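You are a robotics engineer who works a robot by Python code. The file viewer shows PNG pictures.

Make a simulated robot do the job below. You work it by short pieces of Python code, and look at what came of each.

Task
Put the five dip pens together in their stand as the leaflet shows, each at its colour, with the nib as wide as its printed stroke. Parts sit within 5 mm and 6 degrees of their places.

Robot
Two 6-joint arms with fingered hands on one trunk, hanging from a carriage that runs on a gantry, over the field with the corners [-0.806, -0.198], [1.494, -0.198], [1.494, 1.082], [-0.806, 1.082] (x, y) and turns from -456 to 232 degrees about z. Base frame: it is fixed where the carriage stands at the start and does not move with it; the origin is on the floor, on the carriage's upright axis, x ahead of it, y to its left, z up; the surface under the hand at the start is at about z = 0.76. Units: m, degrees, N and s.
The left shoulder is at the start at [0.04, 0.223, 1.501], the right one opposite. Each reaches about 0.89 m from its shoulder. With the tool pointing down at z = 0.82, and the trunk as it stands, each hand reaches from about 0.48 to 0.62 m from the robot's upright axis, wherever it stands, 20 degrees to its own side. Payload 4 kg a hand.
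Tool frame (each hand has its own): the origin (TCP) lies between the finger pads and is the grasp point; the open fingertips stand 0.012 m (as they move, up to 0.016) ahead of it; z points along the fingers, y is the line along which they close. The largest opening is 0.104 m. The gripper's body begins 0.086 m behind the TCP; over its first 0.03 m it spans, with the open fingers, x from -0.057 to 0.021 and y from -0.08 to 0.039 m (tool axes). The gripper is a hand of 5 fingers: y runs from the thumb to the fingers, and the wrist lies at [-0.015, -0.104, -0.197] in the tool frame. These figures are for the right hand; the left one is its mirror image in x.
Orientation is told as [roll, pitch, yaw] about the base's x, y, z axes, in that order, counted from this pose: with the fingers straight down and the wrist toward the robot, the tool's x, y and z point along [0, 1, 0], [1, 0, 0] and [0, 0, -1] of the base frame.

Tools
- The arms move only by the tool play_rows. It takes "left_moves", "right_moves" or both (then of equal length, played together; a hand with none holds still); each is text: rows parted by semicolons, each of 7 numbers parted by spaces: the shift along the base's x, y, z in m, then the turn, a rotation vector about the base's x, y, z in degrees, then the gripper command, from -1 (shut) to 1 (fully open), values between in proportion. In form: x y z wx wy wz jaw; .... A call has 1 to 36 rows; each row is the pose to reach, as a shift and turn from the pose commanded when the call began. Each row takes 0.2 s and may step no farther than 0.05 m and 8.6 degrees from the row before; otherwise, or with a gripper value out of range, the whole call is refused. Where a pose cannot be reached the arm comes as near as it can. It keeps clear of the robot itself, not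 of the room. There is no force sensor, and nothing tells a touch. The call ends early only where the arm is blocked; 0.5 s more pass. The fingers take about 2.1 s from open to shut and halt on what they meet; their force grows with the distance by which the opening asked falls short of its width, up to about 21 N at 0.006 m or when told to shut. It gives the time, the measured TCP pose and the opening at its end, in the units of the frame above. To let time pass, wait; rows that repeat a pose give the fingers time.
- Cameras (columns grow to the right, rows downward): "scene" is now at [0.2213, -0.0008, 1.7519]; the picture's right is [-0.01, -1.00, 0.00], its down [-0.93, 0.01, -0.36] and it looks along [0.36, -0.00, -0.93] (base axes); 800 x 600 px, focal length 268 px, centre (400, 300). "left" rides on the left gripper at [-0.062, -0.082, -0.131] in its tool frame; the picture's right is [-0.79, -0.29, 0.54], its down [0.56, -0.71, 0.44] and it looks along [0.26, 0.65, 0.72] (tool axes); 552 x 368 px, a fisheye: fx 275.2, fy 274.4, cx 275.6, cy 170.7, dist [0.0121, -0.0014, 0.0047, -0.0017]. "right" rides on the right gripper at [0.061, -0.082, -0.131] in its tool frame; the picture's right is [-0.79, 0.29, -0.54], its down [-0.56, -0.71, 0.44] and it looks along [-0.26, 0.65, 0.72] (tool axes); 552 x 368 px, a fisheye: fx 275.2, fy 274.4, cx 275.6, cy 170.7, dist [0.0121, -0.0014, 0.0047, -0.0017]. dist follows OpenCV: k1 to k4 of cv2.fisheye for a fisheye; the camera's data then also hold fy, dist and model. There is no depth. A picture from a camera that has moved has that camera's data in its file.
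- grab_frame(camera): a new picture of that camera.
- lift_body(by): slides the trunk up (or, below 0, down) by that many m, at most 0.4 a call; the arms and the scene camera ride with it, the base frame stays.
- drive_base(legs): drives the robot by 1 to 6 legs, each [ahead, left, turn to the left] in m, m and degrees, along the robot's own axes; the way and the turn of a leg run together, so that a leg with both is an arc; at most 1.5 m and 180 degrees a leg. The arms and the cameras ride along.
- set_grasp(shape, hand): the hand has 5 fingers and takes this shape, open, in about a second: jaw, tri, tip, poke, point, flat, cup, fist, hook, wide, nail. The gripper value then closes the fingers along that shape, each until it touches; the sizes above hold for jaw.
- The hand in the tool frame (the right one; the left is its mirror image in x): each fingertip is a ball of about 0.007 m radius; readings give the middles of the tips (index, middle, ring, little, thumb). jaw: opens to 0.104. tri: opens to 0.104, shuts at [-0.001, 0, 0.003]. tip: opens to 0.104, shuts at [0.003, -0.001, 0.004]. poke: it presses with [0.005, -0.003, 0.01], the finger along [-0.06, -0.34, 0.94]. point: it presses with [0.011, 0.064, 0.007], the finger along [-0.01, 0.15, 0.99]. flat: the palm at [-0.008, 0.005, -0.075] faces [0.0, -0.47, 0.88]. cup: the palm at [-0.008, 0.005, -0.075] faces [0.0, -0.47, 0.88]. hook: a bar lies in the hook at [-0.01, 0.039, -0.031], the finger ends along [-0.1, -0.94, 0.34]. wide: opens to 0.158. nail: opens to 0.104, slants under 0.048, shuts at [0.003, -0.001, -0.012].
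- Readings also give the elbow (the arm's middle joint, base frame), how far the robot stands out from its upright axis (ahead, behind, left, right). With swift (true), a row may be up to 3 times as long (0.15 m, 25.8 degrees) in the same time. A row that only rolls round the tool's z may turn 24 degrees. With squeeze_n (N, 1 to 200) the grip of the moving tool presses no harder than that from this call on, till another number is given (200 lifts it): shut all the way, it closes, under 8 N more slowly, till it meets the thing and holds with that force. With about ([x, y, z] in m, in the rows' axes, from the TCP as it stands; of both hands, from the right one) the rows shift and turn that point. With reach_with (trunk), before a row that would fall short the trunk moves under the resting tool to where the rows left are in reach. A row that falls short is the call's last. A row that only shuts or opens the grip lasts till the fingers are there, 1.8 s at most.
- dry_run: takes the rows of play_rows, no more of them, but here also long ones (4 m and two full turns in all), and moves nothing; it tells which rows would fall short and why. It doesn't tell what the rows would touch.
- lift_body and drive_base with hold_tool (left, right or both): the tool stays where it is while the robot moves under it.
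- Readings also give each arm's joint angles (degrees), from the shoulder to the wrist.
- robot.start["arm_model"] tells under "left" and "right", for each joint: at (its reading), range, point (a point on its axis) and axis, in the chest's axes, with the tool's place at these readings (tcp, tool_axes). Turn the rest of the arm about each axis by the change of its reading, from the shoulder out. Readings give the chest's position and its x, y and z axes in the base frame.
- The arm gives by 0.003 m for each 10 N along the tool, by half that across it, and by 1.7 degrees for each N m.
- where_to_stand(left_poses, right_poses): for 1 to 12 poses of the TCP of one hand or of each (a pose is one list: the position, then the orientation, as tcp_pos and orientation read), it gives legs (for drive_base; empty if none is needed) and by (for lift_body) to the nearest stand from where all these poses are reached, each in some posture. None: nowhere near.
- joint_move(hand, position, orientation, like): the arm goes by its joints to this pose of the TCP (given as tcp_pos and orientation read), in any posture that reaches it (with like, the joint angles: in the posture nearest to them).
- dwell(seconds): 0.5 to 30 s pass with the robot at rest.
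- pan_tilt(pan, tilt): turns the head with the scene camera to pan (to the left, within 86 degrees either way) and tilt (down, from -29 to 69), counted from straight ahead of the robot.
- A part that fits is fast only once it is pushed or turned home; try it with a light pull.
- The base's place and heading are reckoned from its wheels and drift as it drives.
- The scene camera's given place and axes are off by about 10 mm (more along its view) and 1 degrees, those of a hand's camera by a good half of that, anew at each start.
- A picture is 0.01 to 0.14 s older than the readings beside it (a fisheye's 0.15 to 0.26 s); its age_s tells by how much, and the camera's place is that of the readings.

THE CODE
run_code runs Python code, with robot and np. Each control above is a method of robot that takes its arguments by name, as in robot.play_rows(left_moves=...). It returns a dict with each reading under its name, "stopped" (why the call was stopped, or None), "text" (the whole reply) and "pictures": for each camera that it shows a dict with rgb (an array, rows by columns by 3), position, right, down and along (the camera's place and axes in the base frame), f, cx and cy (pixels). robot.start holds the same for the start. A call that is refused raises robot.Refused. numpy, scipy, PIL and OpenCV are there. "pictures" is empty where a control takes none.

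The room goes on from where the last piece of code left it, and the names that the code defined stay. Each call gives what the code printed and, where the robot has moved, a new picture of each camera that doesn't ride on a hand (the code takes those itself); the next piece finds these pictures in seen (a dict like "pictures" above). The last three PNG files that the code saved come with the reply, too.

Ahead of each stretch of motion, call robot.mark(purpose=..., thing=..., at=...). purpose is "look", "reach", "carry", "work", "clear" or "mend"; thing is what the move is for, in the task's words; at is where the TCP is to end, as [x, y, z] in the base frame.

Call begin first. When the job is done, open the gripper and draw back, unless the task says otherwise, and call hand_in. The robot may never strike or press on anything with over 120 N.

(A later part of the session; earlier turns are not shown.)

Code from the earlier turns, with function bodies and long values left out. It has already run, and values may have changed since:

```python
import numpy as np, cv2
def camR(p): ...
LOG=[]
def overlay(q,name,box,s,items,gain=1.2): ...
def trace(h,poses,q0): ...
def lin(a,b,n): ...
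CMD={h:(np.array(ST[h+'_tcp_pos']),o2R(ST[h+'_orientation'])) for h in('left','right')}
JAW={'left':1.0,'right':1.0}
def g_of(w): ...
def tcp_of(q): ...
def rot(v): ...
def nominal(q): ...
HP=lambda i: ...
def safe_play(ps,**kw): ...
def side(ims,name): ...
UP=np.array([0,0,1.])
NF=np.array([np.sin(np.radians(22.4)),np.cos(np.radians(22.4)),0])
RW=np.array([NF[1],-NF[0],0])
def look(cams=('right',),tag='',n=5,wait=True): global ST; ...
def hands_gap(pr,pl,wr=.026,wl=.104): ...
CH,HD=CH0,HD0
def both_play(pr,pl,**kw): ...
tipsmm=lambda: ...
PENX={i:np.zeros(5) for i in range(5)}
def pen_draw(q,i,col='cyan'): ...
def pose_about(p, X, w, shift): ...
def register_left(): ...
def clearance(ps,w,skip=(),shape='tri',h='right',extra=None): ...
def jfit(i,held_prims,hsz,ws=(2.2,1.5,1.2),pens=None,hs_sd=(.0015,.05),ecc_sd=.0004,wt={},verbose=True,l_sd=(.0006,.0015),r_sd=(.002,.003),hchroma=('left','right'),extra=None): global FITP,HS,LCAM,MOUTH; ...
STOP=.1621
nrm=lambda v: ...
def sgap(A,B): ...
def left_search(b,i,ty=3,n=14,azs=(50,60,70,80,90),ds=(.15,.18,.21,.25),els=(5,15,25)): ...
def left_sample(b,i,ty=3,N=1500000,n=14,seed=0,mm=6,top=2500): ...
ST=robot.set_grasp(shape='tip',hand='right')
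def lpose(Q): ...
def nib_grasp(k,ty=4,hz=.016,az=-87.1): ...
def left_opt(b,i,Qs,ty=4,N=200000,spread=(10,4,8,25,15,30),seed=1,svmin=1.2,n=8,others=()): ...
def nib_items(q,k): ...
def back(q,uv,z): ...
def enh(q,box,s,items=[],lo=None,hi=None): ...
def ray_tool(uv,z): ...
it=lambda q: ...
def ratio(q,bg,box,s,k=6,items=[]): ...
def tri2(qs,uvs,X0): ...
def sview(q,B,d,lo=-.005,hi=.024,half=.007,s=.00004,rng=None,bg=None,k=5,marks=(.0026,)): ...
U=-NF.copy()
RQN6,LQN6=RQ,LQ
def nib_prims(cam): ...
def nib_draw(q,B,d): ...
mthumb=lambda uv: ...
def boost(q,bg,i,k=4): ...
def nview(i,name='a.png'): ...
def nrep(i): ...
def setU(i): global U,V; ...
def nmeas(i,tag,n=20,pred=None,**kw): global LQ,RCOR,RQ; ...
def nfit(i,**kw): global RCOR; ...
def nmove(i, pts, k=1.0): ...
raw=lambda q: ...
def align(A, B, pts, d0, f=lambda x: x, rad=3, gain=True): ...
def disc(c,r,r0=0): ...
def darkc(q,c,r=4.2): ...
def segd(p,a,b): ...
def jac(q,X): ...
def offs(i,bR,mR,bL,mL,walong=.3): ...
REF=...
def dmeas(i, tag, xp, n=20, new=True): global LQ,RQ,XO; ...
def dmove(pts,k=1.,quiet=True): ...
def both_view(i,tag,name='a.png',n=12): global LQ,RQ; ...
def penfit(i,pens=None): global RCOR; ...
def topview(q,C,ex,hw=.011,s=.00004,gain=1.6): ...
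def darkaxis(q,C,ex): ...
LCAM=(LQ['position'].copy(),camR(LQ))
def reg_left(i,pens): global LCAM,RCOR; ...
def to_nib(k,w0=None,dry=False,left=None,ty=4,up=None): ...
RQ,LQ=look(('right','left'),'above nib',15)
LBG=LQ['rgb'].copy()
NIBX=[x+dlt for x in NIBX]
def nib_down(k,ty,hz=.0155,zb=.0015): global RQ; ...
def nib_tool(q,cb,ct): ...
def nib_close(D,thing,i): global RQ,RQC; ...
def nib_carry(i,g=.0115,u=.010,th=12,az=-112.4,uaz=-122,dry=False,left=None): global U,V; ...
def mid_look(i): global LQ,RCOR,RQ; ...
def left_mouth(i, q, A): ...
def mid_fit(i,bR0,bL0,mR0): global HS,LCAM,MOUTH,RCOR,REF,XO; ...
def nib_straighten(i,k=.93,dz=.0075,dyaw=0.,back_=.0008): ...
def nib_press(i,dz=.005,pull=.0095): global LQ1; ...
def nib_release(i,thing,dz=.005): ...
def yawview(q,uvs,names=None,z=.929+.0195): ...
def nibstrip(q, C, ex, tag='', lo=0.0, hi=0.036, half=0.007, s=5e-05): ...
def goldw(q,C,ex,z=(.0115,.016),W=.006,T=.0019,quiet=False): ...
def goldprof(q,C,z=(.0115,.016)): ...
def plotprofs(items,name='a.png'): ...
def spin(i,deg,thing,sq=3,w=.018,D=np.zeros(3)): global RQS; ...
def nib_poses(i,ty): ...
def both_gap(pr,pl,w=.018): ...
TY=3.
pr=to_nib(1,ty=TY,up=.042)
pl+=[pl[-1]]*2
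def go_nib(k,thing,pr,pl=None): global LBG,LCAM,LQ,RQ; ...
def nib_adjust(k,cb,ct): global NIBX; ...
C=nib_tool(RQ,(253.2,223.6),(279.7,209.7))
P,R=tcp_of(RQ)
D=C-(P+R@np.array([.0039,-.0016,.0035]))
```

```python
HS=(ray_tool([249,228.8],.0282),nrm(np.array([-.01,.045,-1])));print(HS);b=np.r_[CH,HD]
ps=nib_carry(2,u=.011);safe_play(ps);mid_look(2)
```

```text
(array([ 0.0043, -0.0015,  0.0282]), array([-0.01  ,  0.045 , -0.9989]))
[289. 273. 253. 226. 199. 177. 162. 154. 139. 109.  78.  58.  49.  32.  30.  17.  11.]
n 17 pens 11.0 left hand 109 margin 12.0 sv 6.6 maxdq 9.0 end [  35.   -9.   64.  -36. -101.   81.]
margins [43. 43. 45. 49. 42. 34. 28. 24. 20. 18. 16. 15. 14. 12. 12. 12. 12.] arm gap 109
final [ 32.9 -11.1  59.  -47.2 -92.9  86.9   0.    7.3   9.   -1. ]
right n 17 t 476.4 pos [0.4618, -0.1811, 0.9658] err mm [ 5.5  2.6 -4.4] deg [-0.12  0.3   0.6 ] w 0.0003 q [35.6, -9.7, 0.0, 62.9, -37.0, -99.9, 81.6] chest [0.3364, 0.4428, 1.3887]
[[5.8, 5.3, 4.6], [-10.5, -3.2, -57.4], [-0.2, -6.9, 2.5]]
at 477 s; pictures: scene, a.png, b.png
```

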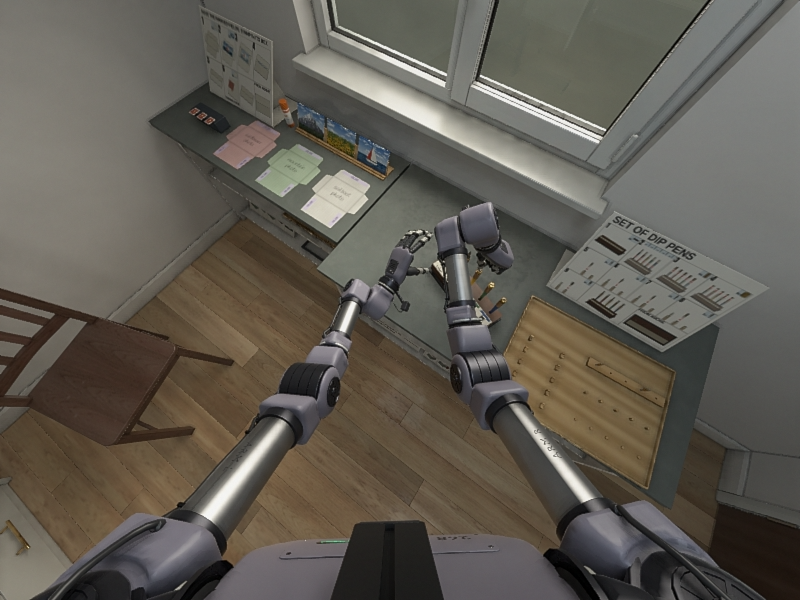

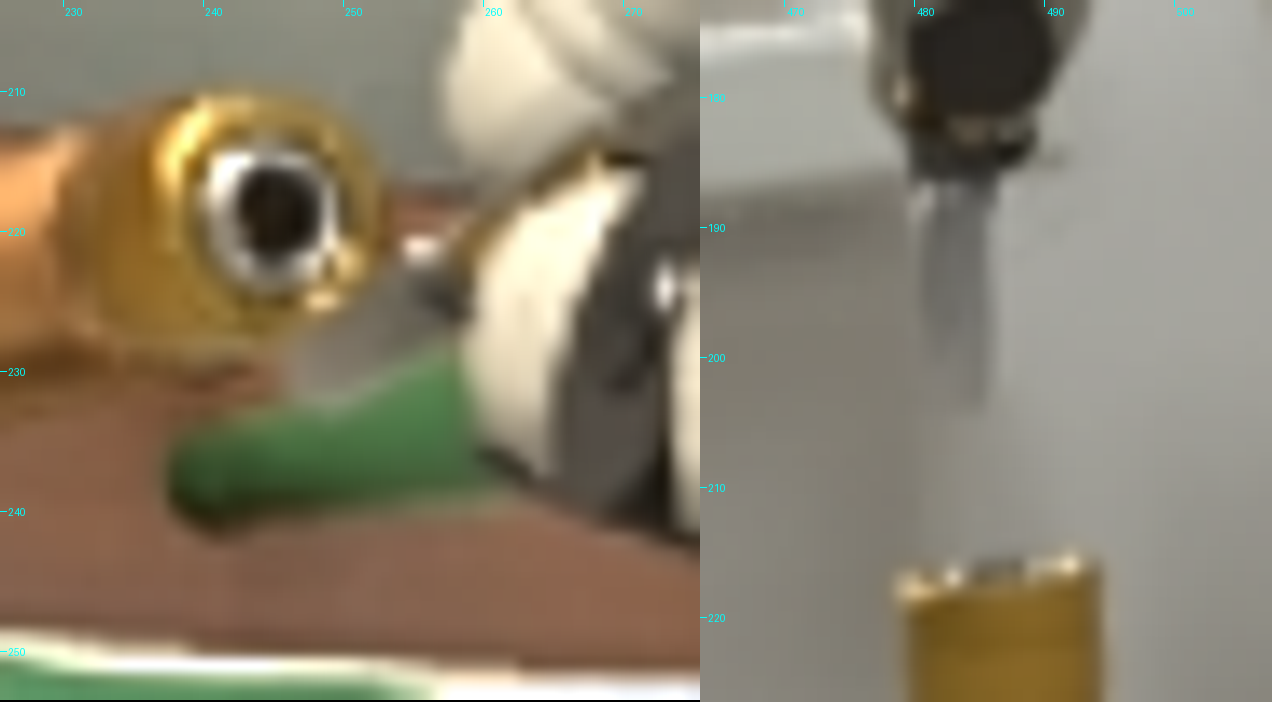

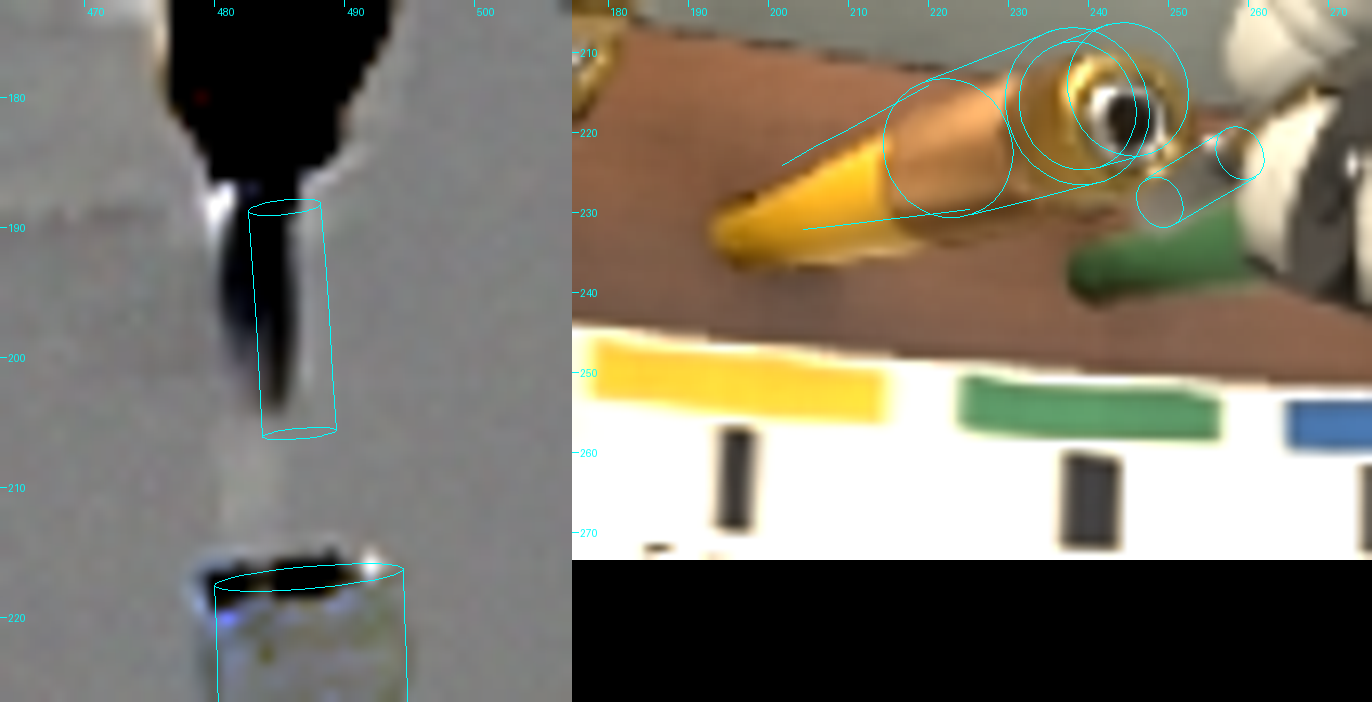

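```python
mid_fit(2,(248.5,229),(483.5,203.7),(245.3,218.5))
```

```text
left mouth shift 0.1 0.8 0.993
mR [245.3248 218.8125] 3.073809354427533 mL [486.3119 215.7896]
RCOR [-0.7 -3.4  0. ] pen side 0.8
in hand [ 4.9 -4.2 26.7] [-0.4  8.8] along 0.1 tilt 17.8 U az -126.0
{'mR': [245.3, 218.8], 'mL': [486.3, 215.8], 'bL': [483.4, 203.6], 'bR': [248.1, 230.9], 'tR': [258.7, 223.0], 'dark': [482.6, 182.6]}
g 11.64 u 11.95 side 0.54 res [-0.02 -0.08  0.03 -0.02]
at 477 s; pictures: a.png
```

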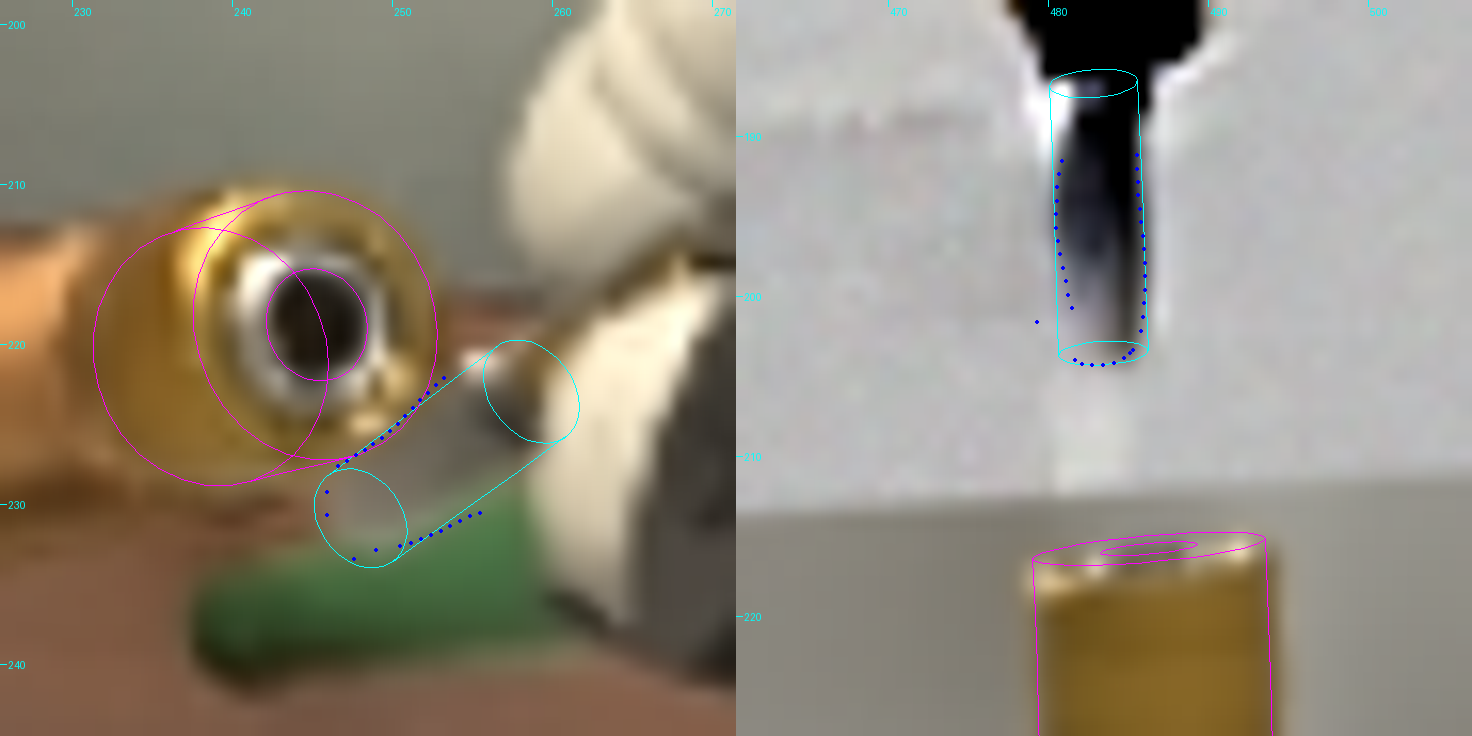

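```python
HS=(ray_tool([249,228.8],.0282),nrm(np.array([-.01,.06,-1])));RCH=False;mid_fit(2,(248.7,229.4),(483.5,203.7),(245.3,218.5))
side([overlay(RQ,None,(240,216,264,238),30,[],1.9),enh(RQN6,(240,218,264,240),30)],'b.png')
```

```text
left mouth shift 0.0 0.8 0.993
mR [245.3248 218.8125] 3.073809354427533 mL [486.3114 215.7785]
RCOR [-0.7 -3.4  0. ] pen side 0.8
in hand [ 4.9 -4.3 26.6] [ 0.8 12.8] along -0.0 tilt 22.0 U az -125.0
{'mR': [245.3, 218.8], 'mL': [486.3, 215.8], 'bL': [483.4, 203.4], 'bR': [248.0, 230.9], 'tR': [258.6, 221.7], 'dark': [482.7, 183.0]}
g 11.75 u 11.98 side 0.75 res [-0.02 -0.05  0.03 -0.01]
at 477 s; pictures: a.png, b.png
```

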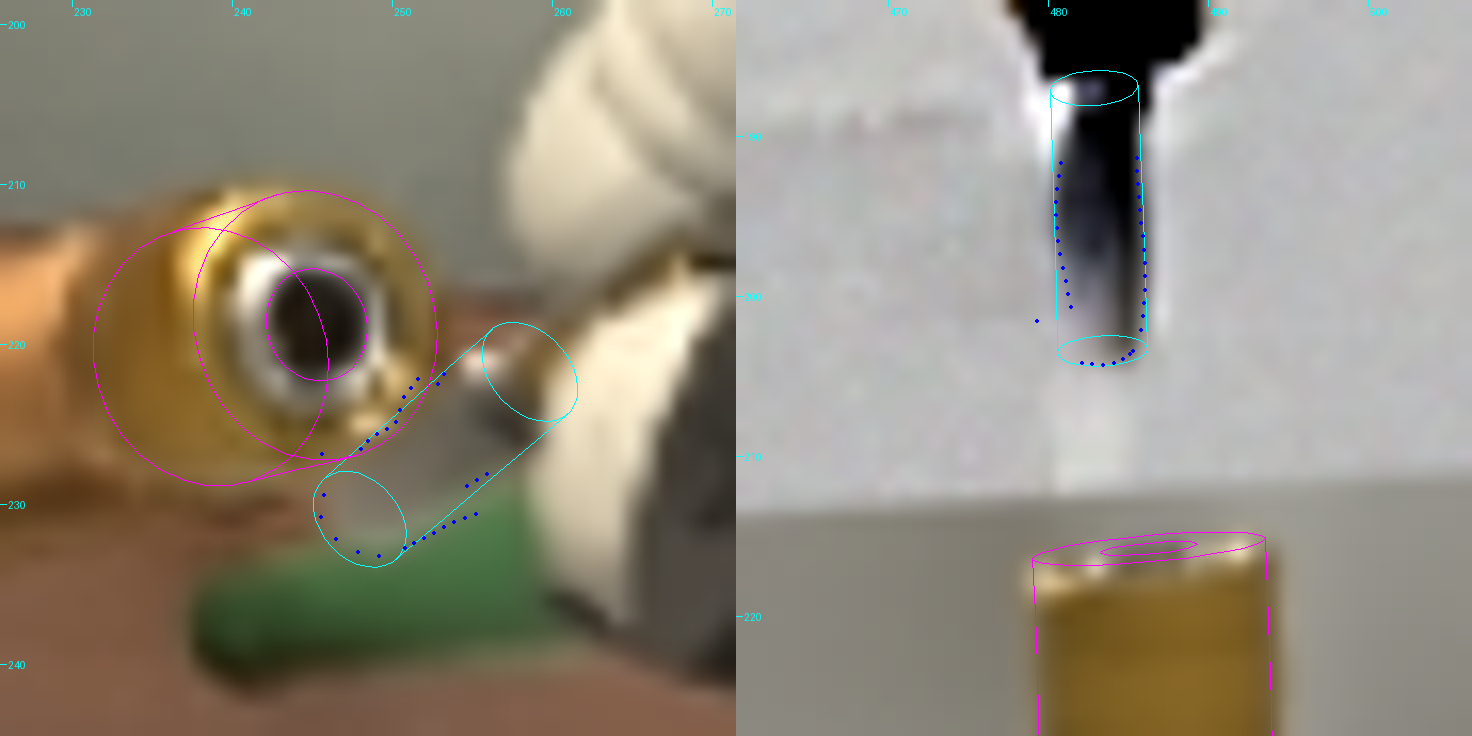

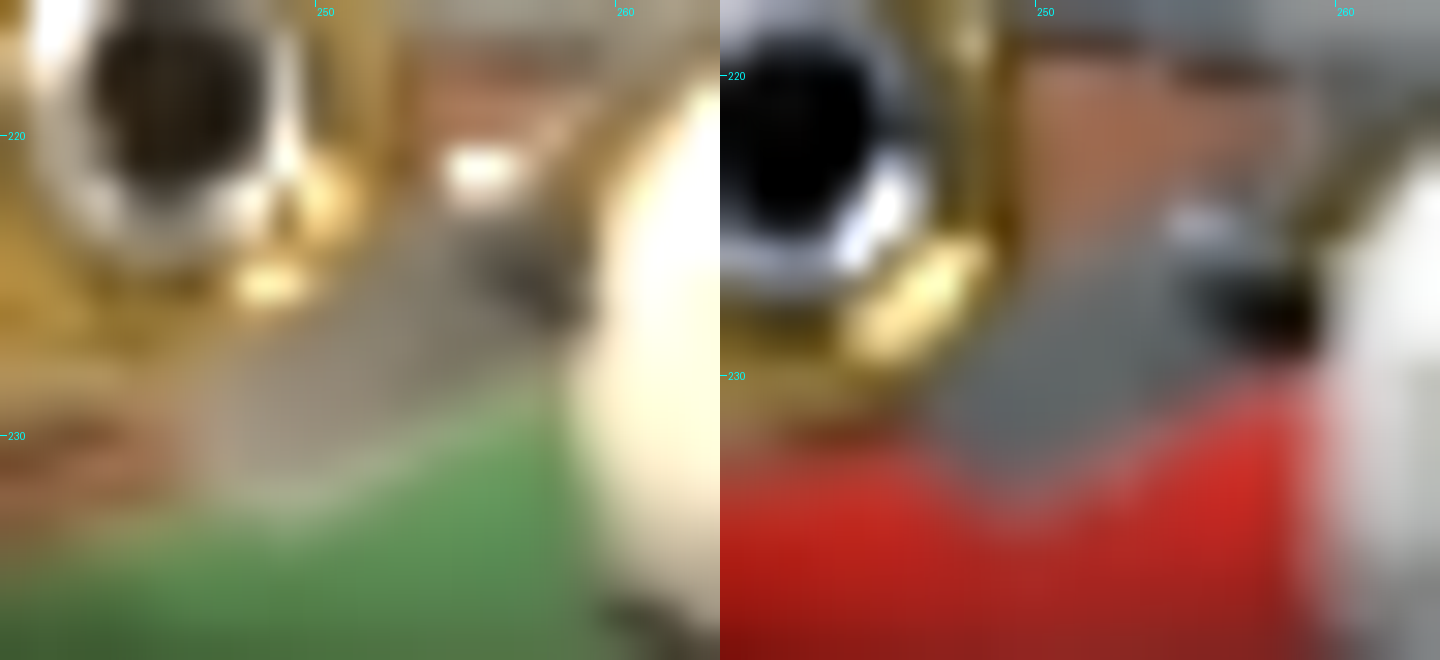

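```python
def set_ref(i,bR,tR,dirdeg):
    global HS,XO
    REF['bR']=np.array(bR,float);REF['tR']=np.array(tR,float);T,R=RQ['T'];dt=nrm(np.r_[np.radians(dirdeg),-1]);FITP[2]['h']=(FITP[2]['h'][0],R@dt);setU(i)
    XO=offs(i,REF['bR'],REF['mR'],REF['bL'],REF['mL']);HS=((MOUTH+XO-T)@R,dt);print(HS[0]*1000,np.degrees(np.arccos((R@dt)[2])),np.degrees(np.arctan2(U[1],U[0])))
set_ref(2,(248,229.7),(257.4,223.6),(-.5,4.5))
xp=dmove([(8.5,8.6),(5.6,6),(4.1,4.6),(3.5,4)],k=.8);dmeas(2,'nib low 2',xp)
```

```text
g 11.63 u 10.88 side 1.35 res [-0.   -0.02  0.01 -0.  ]
[ 5.1196 -4.1519 26.1054] 13.547876533551207 -122.4415069686613
lag [-1.  -2.9  2.2]
mR [245.81 228.36] bL [486.39 212.5 ] pen shift L [ 0.06 -0.06] err [1.  8.6 7.2]
g 2.85 u 1.43 side -0.29 res [-0.03 -0.15  0.06 -0.03]
at 478 s; pictures: scene, a.png
```

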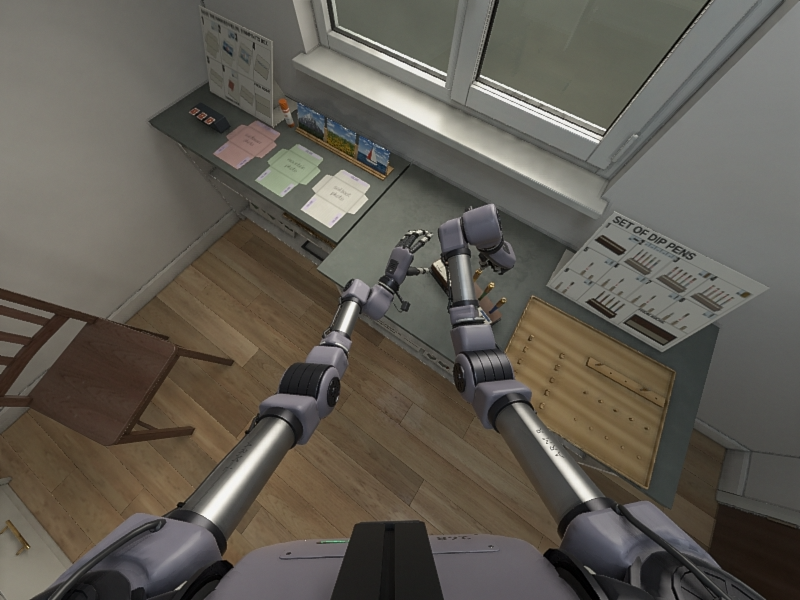

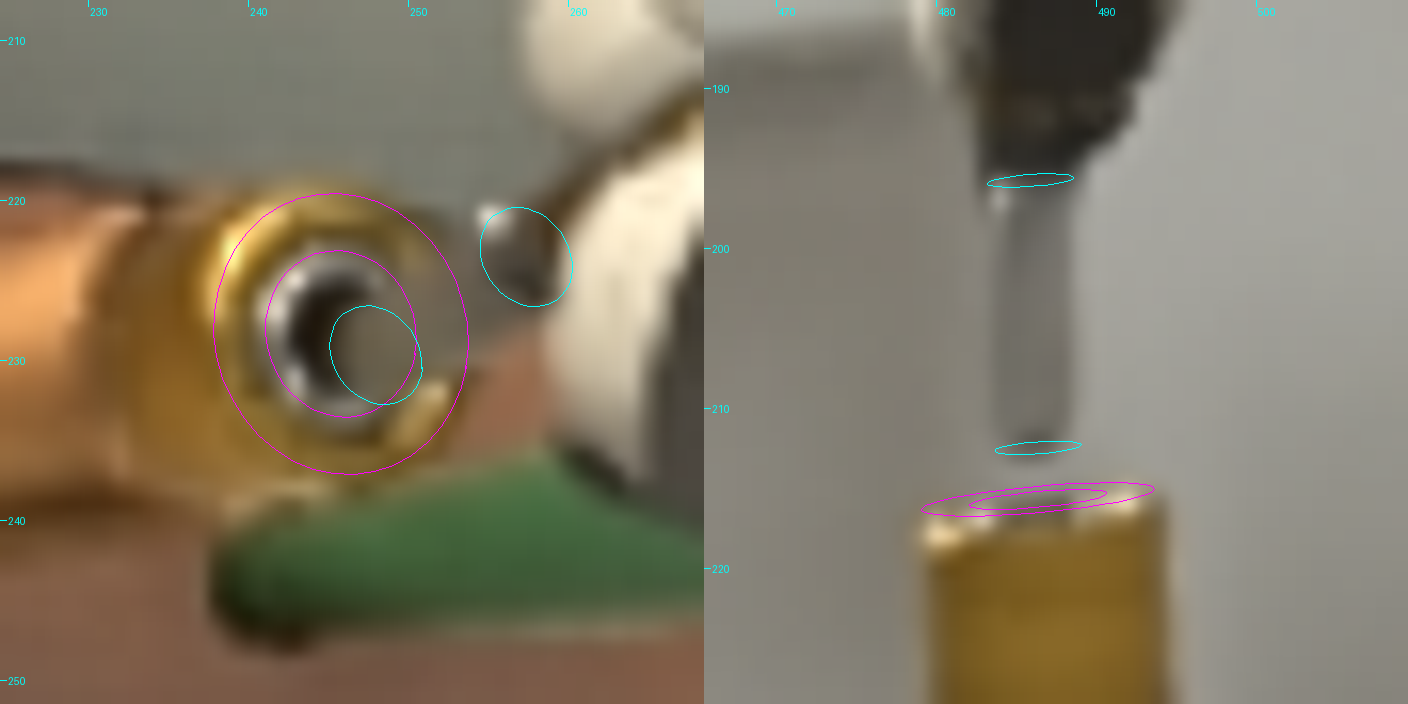

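```python
robot.mark(purpose="work",thing="6 mm nib",at=list(np.array(ST['right_tcp_pos'])-[0,0,.014]))
xp=dmove([(1.8,1.3),(.8,.9),(0,.4),(-.8,0),(-1.6,-.2),(-2.3,-.2)],k=.2);dmeas(2,'nib hook 2',xp*[0,0,1]);print(tipsmm())
```

```text
lag [-0.7  0.8 -1.1]
mR [246.76 231.5 ] bL [484.68 217.92] pen shift L [-3.62  0.54] err [ 2.8 13.2 13.7]
g -1.69 u -2.00 side -1.55 res [ 0.01  0.04 -0.01  0.01]
[[5.7, 3.7, 4.3], [-10.5, -3.2, -57.4], [-0.2, -6.9, 2.5]]
at 480 s; pictures: scene, a.png
```

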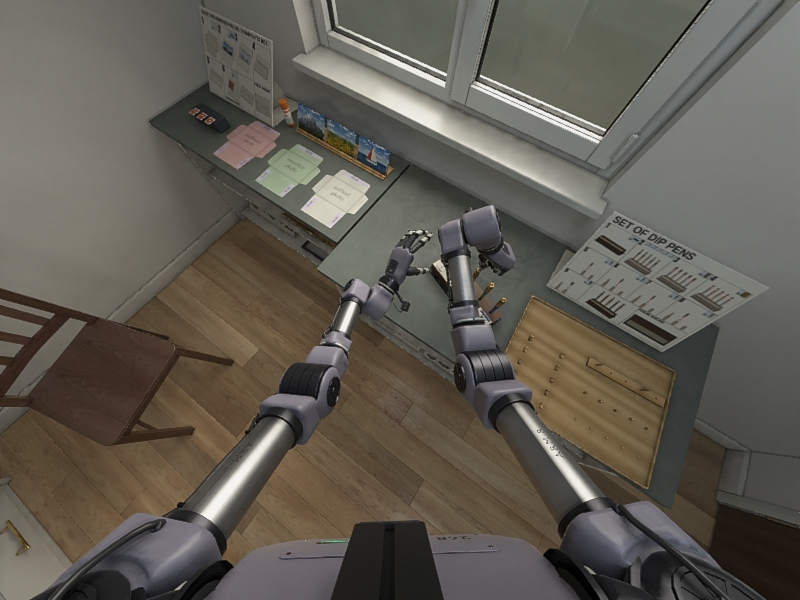

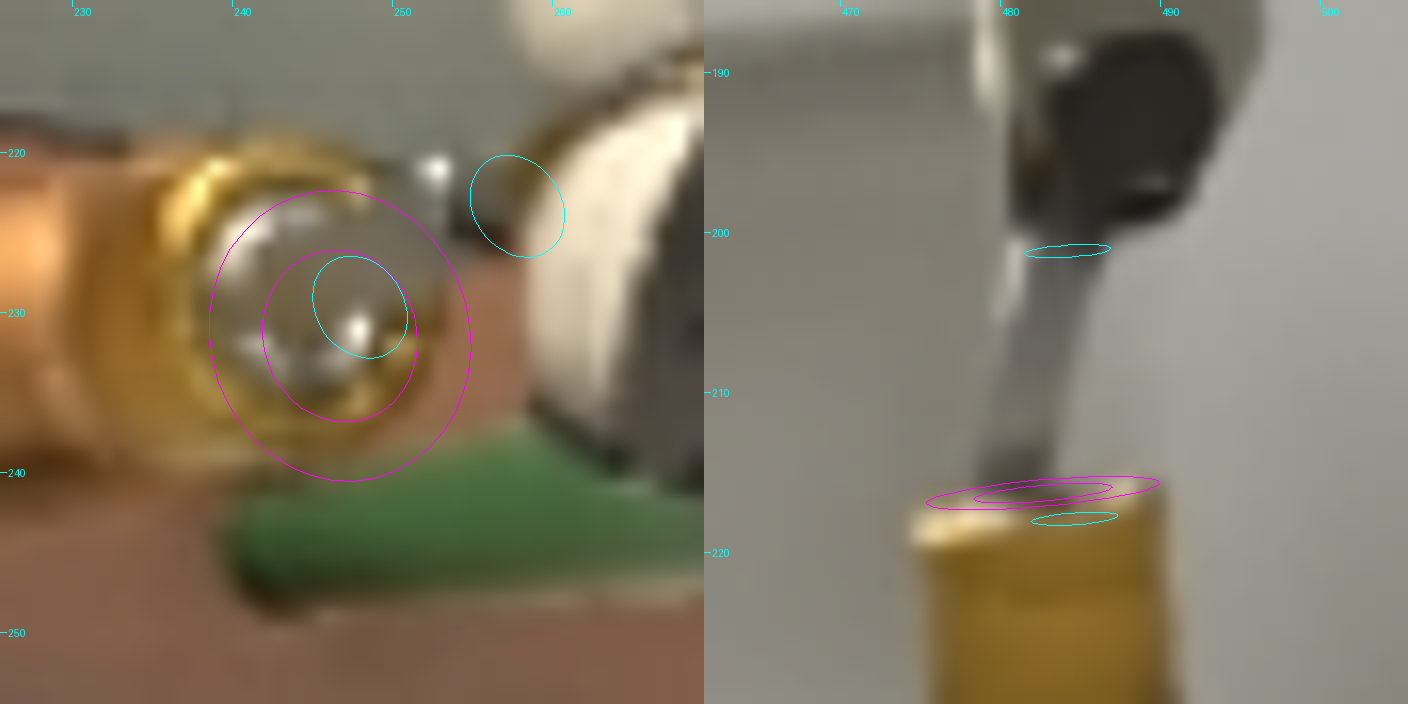

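```python
P,R=RQ['T'];d_old=R@HS[1];pin=P+R@np.array([.003,-.001,.0035]);d_new=rot(np.cross(UP,-RW)*np.radians(13))@d_old;Bn=pin+rot(np.cross(UP,-RW)*np.radians(13))@(P+R@HS[0]-pin);print(np.degrees([d_new@RW,d_new@NF]),(Bn-MOUTH)*1000)
for a in(8,11,14):
    w=np.cross(UP,RW)*np.radians(a);p=pose_about(CMD['right'],Bn,w,MOUTH+[0,0,.008]+NF*.008-Bn);T=trace('right',lin(CMD['right'],p,4),ST['right_joint angles']);d2=rot(w)@d_new
    pf=pose_about(p,MOUTH+[0,0,.008]+NF*.008,np.cross(d2,UP),[0,0,-.019]-NF*.008);Tf=trace('right',lin(p,pf,4),np.insert(T[-1,:6],2,0))
    print(a,T[-1].round(1),np.degrees([d2@RW,d2@NF]).round(1),'final',Tf[-1].round(1),clearance([p,pf],.004,skip=(2,),shape='tip'),hands_gap(pf,CMD['left'],.004))
```

```text
[-14.967  -13.1379] [ 4.4215 -2.3425  0.9473]
8 [  39.4   -9.4   54.2  -39.8 -102.4   81.4    0.    12.6    8.2   -1. ] [ -7.3 -13.1] final [ 40.7 -12.5  40.2 -55.2 -96.9  92.    0.    8.9   6.2  -1. ] [45. 31.] 30
11 [  41.7   -9.7   49.3  -40.9 -102.9   82.     0.    12.1    7.5   -1. ] [ -4.4 -13.1] final [ 40.9 -12.5  39.8 -55.1 -97.1  92.5   0.    9.1   6.1  -1. ] [43. 31.] 30
14 [  44.2   -9.9   43.8  -41.9 -103.2   82.8    0.    11.8    6.6   -1. ] [ -1.5 -13.1] final [ 41.2 -12.5  39.3 -54.9 -97.2  92.9   0.    9.2   6.1  -1. ] [41. 31.] 30
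at 480 s; pictures: none, as the robot has not moved
```

```python
robot.mark(purpose="mend",thing="6 mm nib",at=list(np.array(ST['right_tcp_pos'])+[0,0,.01]))
w=np.cross(UP,RW)*np.radians(12);p0=CMD['right'];tg=MOUTH+[0,0,.0105]+NF*.009
ps=[(p0[0]+[0,0,.002],p0[1]),(p0[0]+[0,0,.006],p0[1])]+[pose_about(p0,Bn,w*a,(tg-Bn)*[s,s,0]+[0,0,z]) for a,s,z in((.4,.4,.009),(.8,.9,.0105),(1,1,.0105))]
HS=((Bn-P)@R,d_new@R);safe_play(ps);mid_look(2)
```

```text
right n 5 t 481.7 pos [0.4587, -0.1815, 0.9662] err mm [ 3.9  0.2 -3.1] deg [-0.31  0.21  0.75] w 0.0011 q [42.3, -10.3, 0.0, 47.5, -42.1, -102.8, 82.3] chest [0.3366, 0.4426, 1.3887]
[[5.7, 3.7, 4.3], [-10.5, -3.2, -57.4], [-0.2, -6.9, 2.5]]
at 482 s; pictures: scene, a.png, b.png
```

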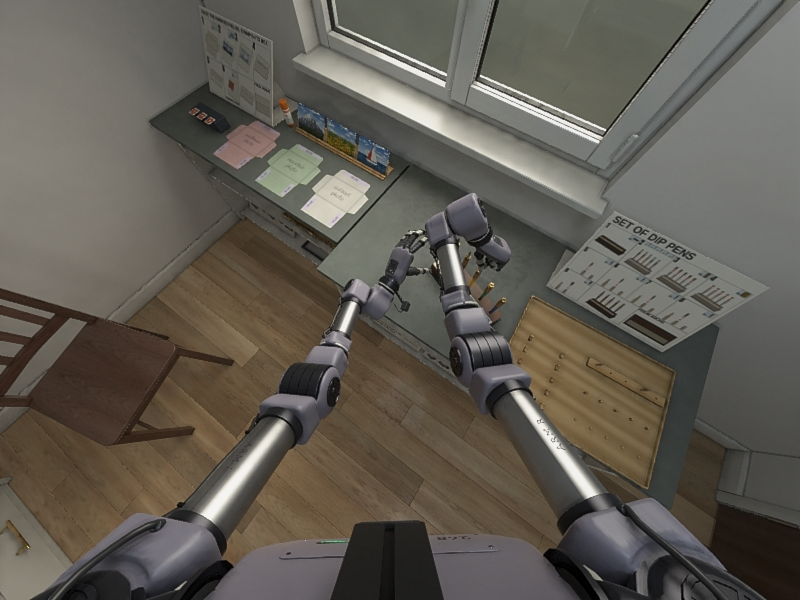

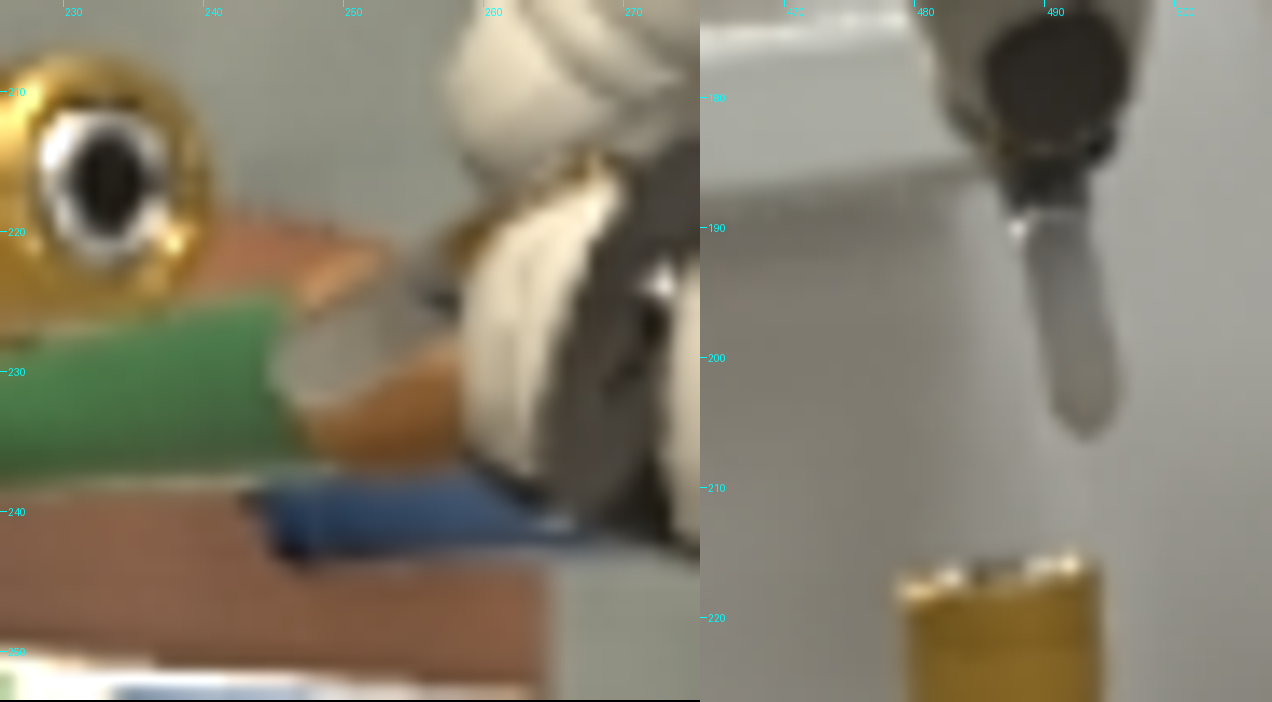

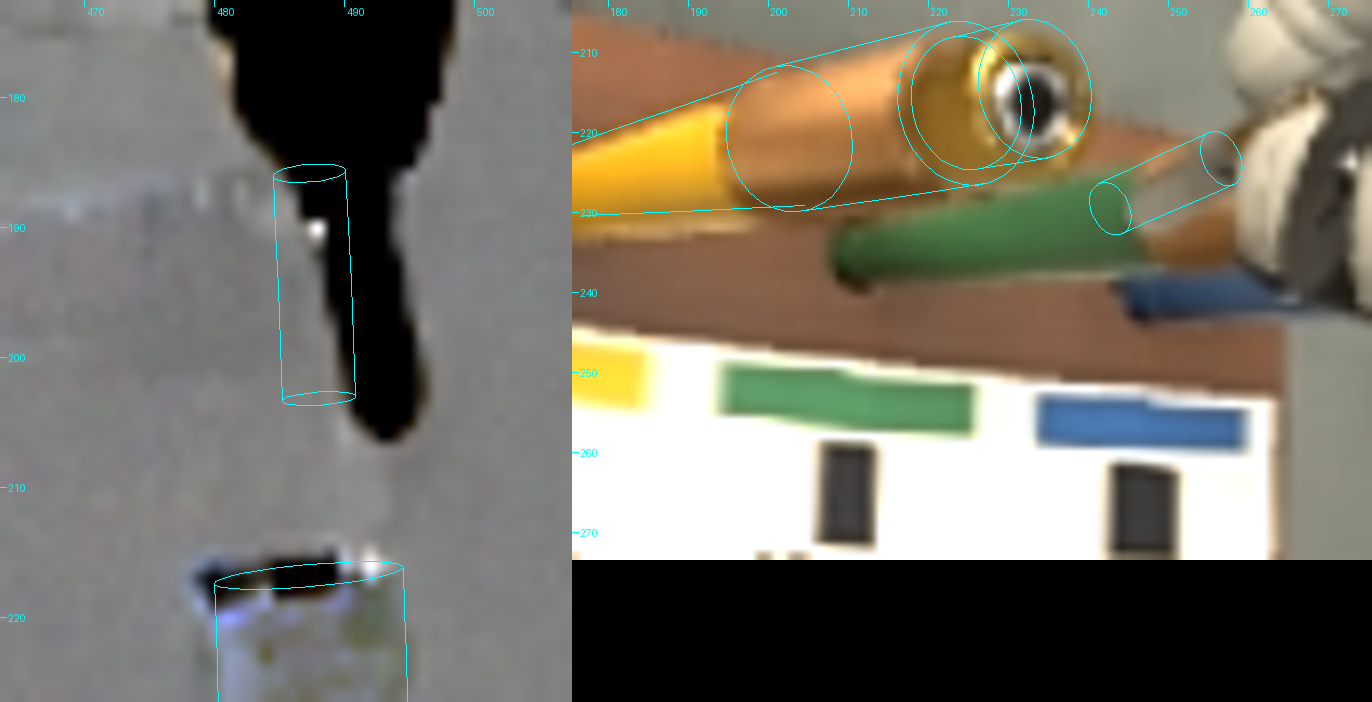

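```python
HS=(ray_tool([248,229.7],.027),nrm(np.array([-.01,.07,-1])));RCH=False;mid_fit(2,(247.8,229.6),(493.2,205.3),(233.2,216.5))
```

```text
left mouth shift -0.1 0.8 0.993
mR [233.387  216.6358] 2.962568730842696 mL [486.3161 215.887 ]
RCOR [-0.5 -1.7  0. ] pen side 0.8
in hand [ 5.4 -4.1 27.8] [-1.8  7.4] along 0.6 tilt 16.5 U az -89.0
{'mR': [233.4, 216.6], 'mL': [486.3, 215.9], 'bL': [493.7, 205.0], 'bR': [247.2, 230.6], 'tR': [258.0, 223.3], 'dark': [489.2, 184.2]}
g 9.61 u 12.28 side -1.09 res [-0.02 -0.07  0.03 -0.02]
at 482 s; pictures: a.png
```

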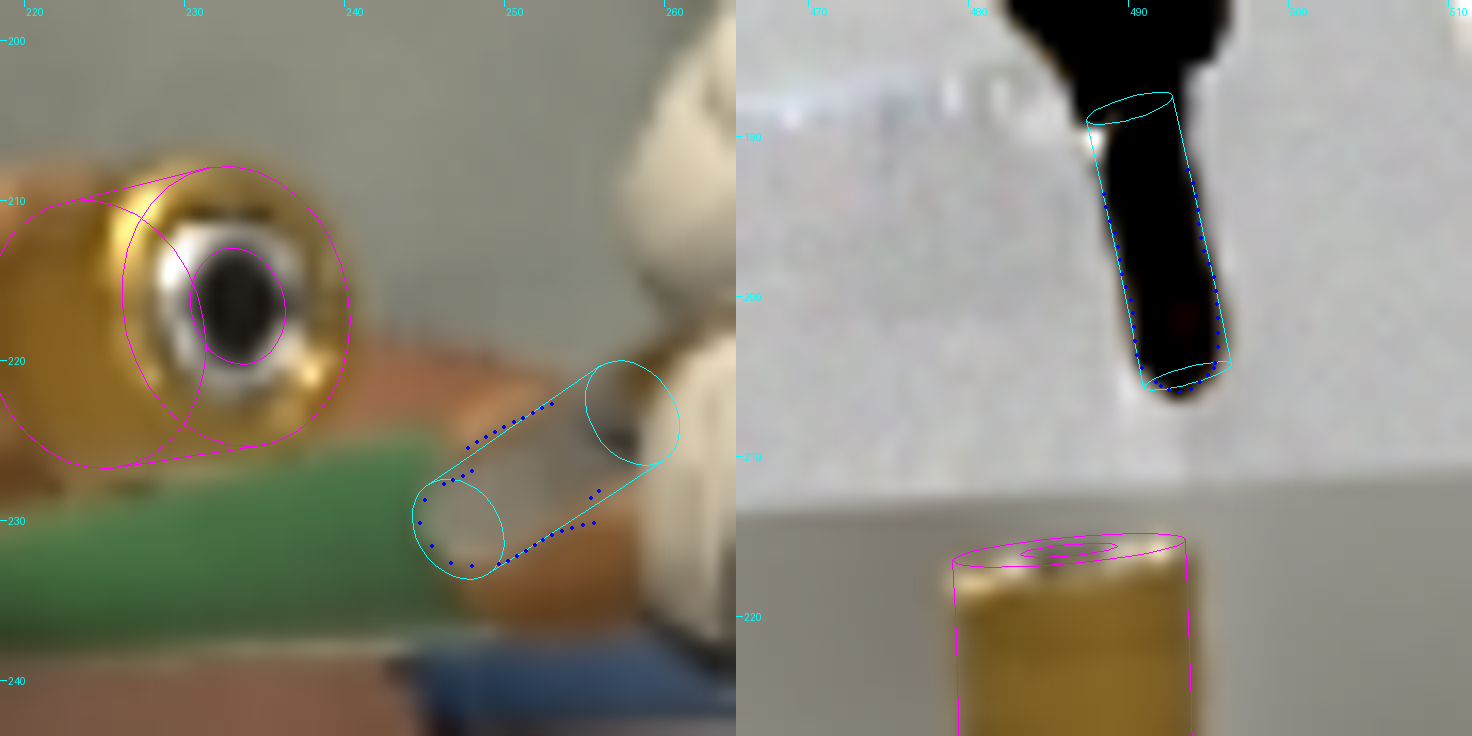

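```python
B,d=FITP[2]['h'];d=nrm(d-U*.015);w=np.cross(d,nrm(UP-NF*np.tan(np.radians(9))));tg=MOUTH+[0,0,.008]+NF*.0075;p0=CMD['right']
T,R=RQ['T'];HS=(HS[0],d@R)
robot.mark(purpose="carry",thing="6 mm nib",at=list(HP(2)+[0,0,STOP-.04+.0195]))
ps=[pose_about(p0,B,w*a,(tg-B)*s+(UP+NF)*e) for a,s,e in((.5,.5,.001),(1,.95,.0015),(1,1,0))];safe_play(ps);mid_look(2)
```

```text
right n 3 t 483.2 pos [0.4616, -0.1831, 0.9667] err mm [ 4.5 -0.  -1.6] deg [-0.16  0.24  0.48] w 0.0011 q [37.7, -11.3, 0.0, 55.3, -44.9, -99.5, 85.4] chest [0.3364, 0.4427, 1.3887]
[[5.7, 3.7, 4.3], [-10.5, -3.2, -57.4], [-0.2, -6.9, 2.5]]
at 484 s; pictures: scene, a.png, b.png
```

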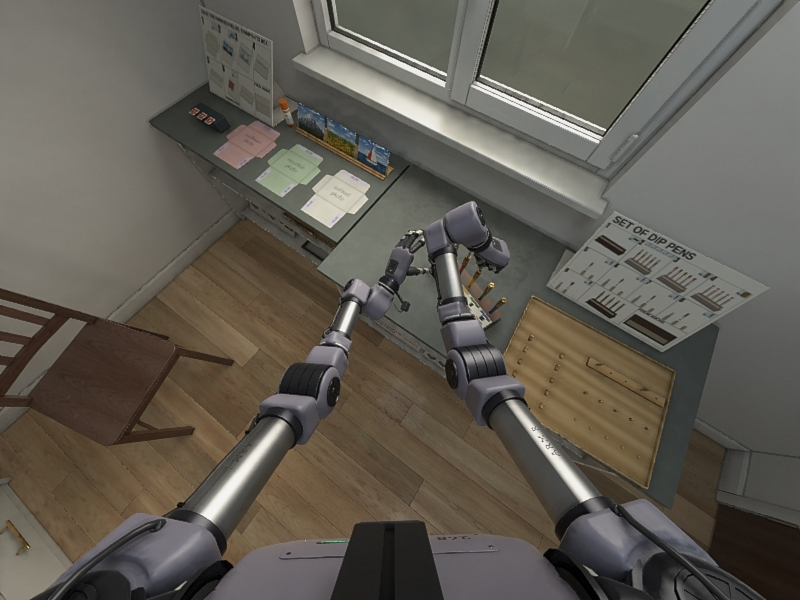

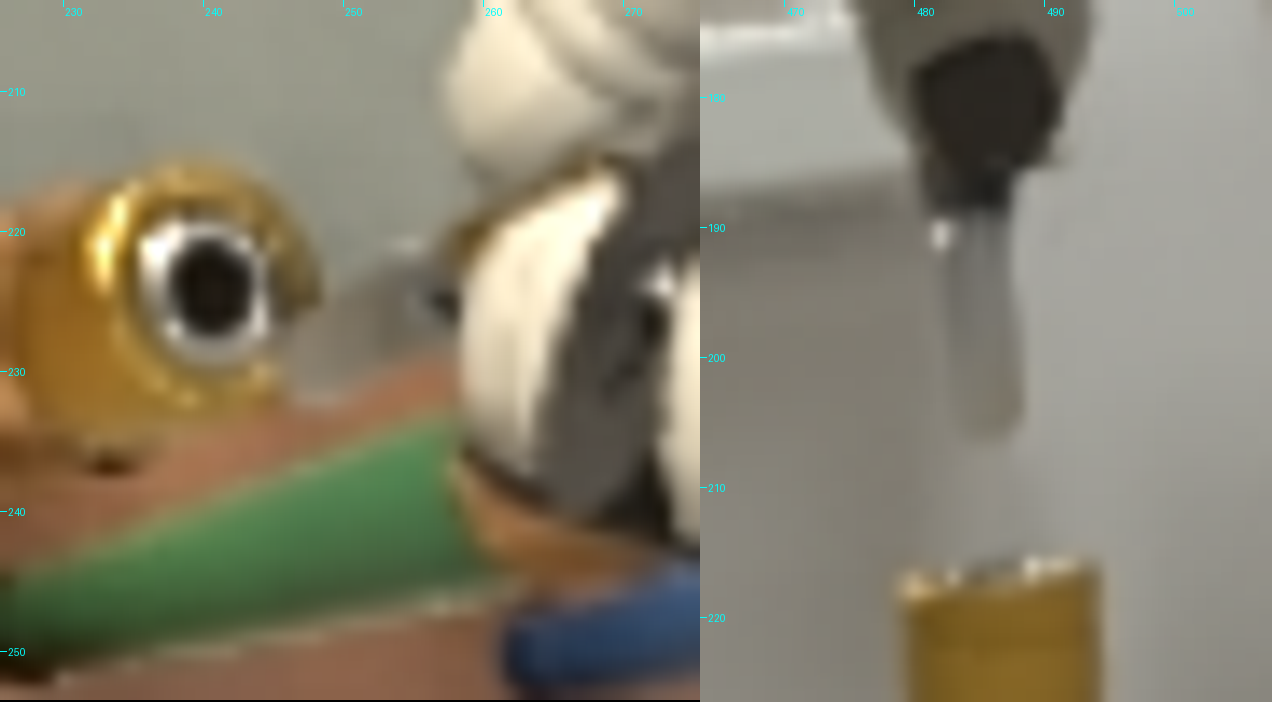

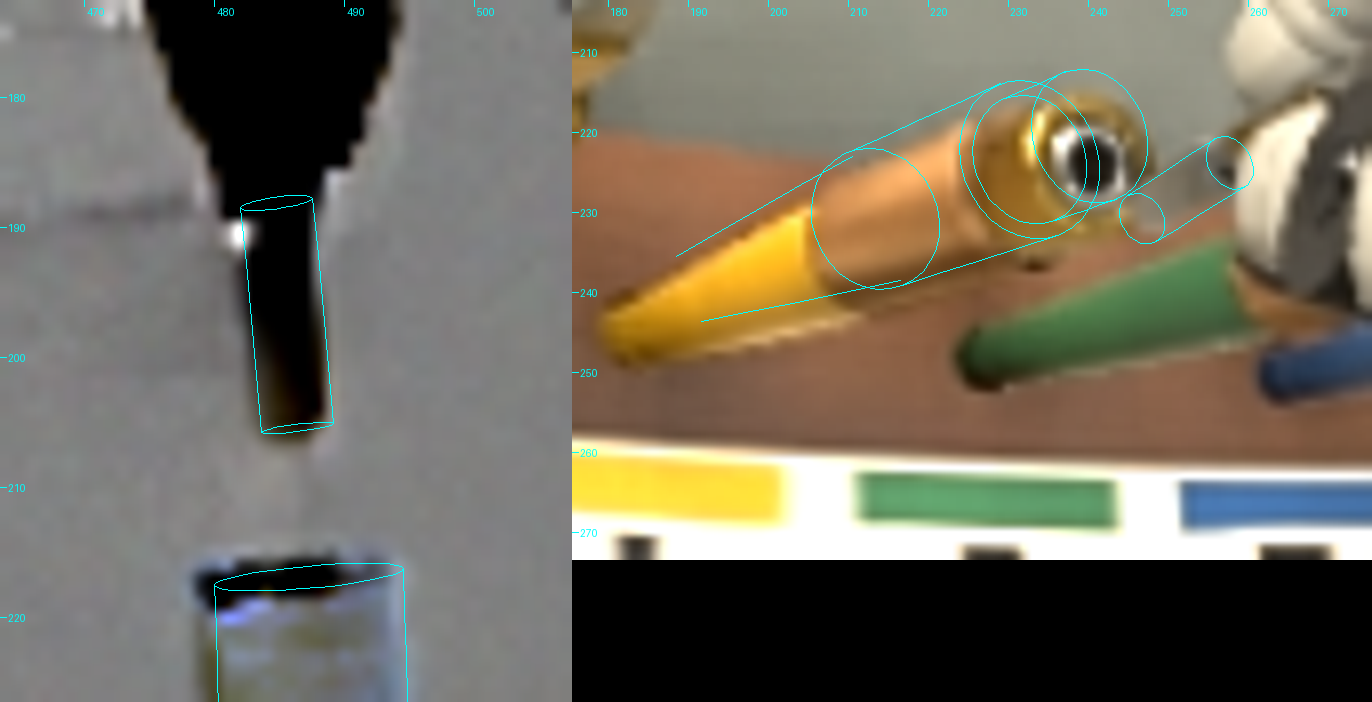

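```python
RQY=RQ;RCH=True;mid_fit(2,(247.3,230.2),(485.9,205.6),(240.5,224))
set_ref(2,(247.4,230.0),(257.5,223.7),(-1.5,5.5))
side([overlay(RQ,None,(240,216,264,238),30,[(REF['bR'],'cyan'),(REF['tR'],'cyan')],1.9),overlay(LOG[-4],None,(240,216,264,238),30,[(REF['bR'],'cyan'),(REF['tR'],'cyan')],1.9)],'b.png')
```

```text
left mouth shift 0.0 0.9 0.993
mR [240.6045 224.1613] 3.0049306923722523 mL [486.2039 215.8857]
RCOR [-0.7 -3.   0. ] pen side 0.9
in hand [ 5.4 -3.  28.4] [-3.1  2.6] along 0.4 tilt 5.6 U az -96.0
{'mR': [240.6, 224.2], 'mL': [486.2, 215.9], 'bL': [486.0, 205.9], 'bR': [247.2, 229.6], 'tR': [258.0, 224.0], 'dark': [483.7, 184.5]}
g 9.02 u 5.88 side 2.13 res [-0.02 -0.14  0.05 -0.03]
g 9.08 u 6.43 side 1.69 res [-0.04 -0.19  0.07 -0.04]
[ 5.0884 -3.611  28.1192] 8.805205401645637 -101.14182035621468
at 484 s; pictures: a.png, b.png
```

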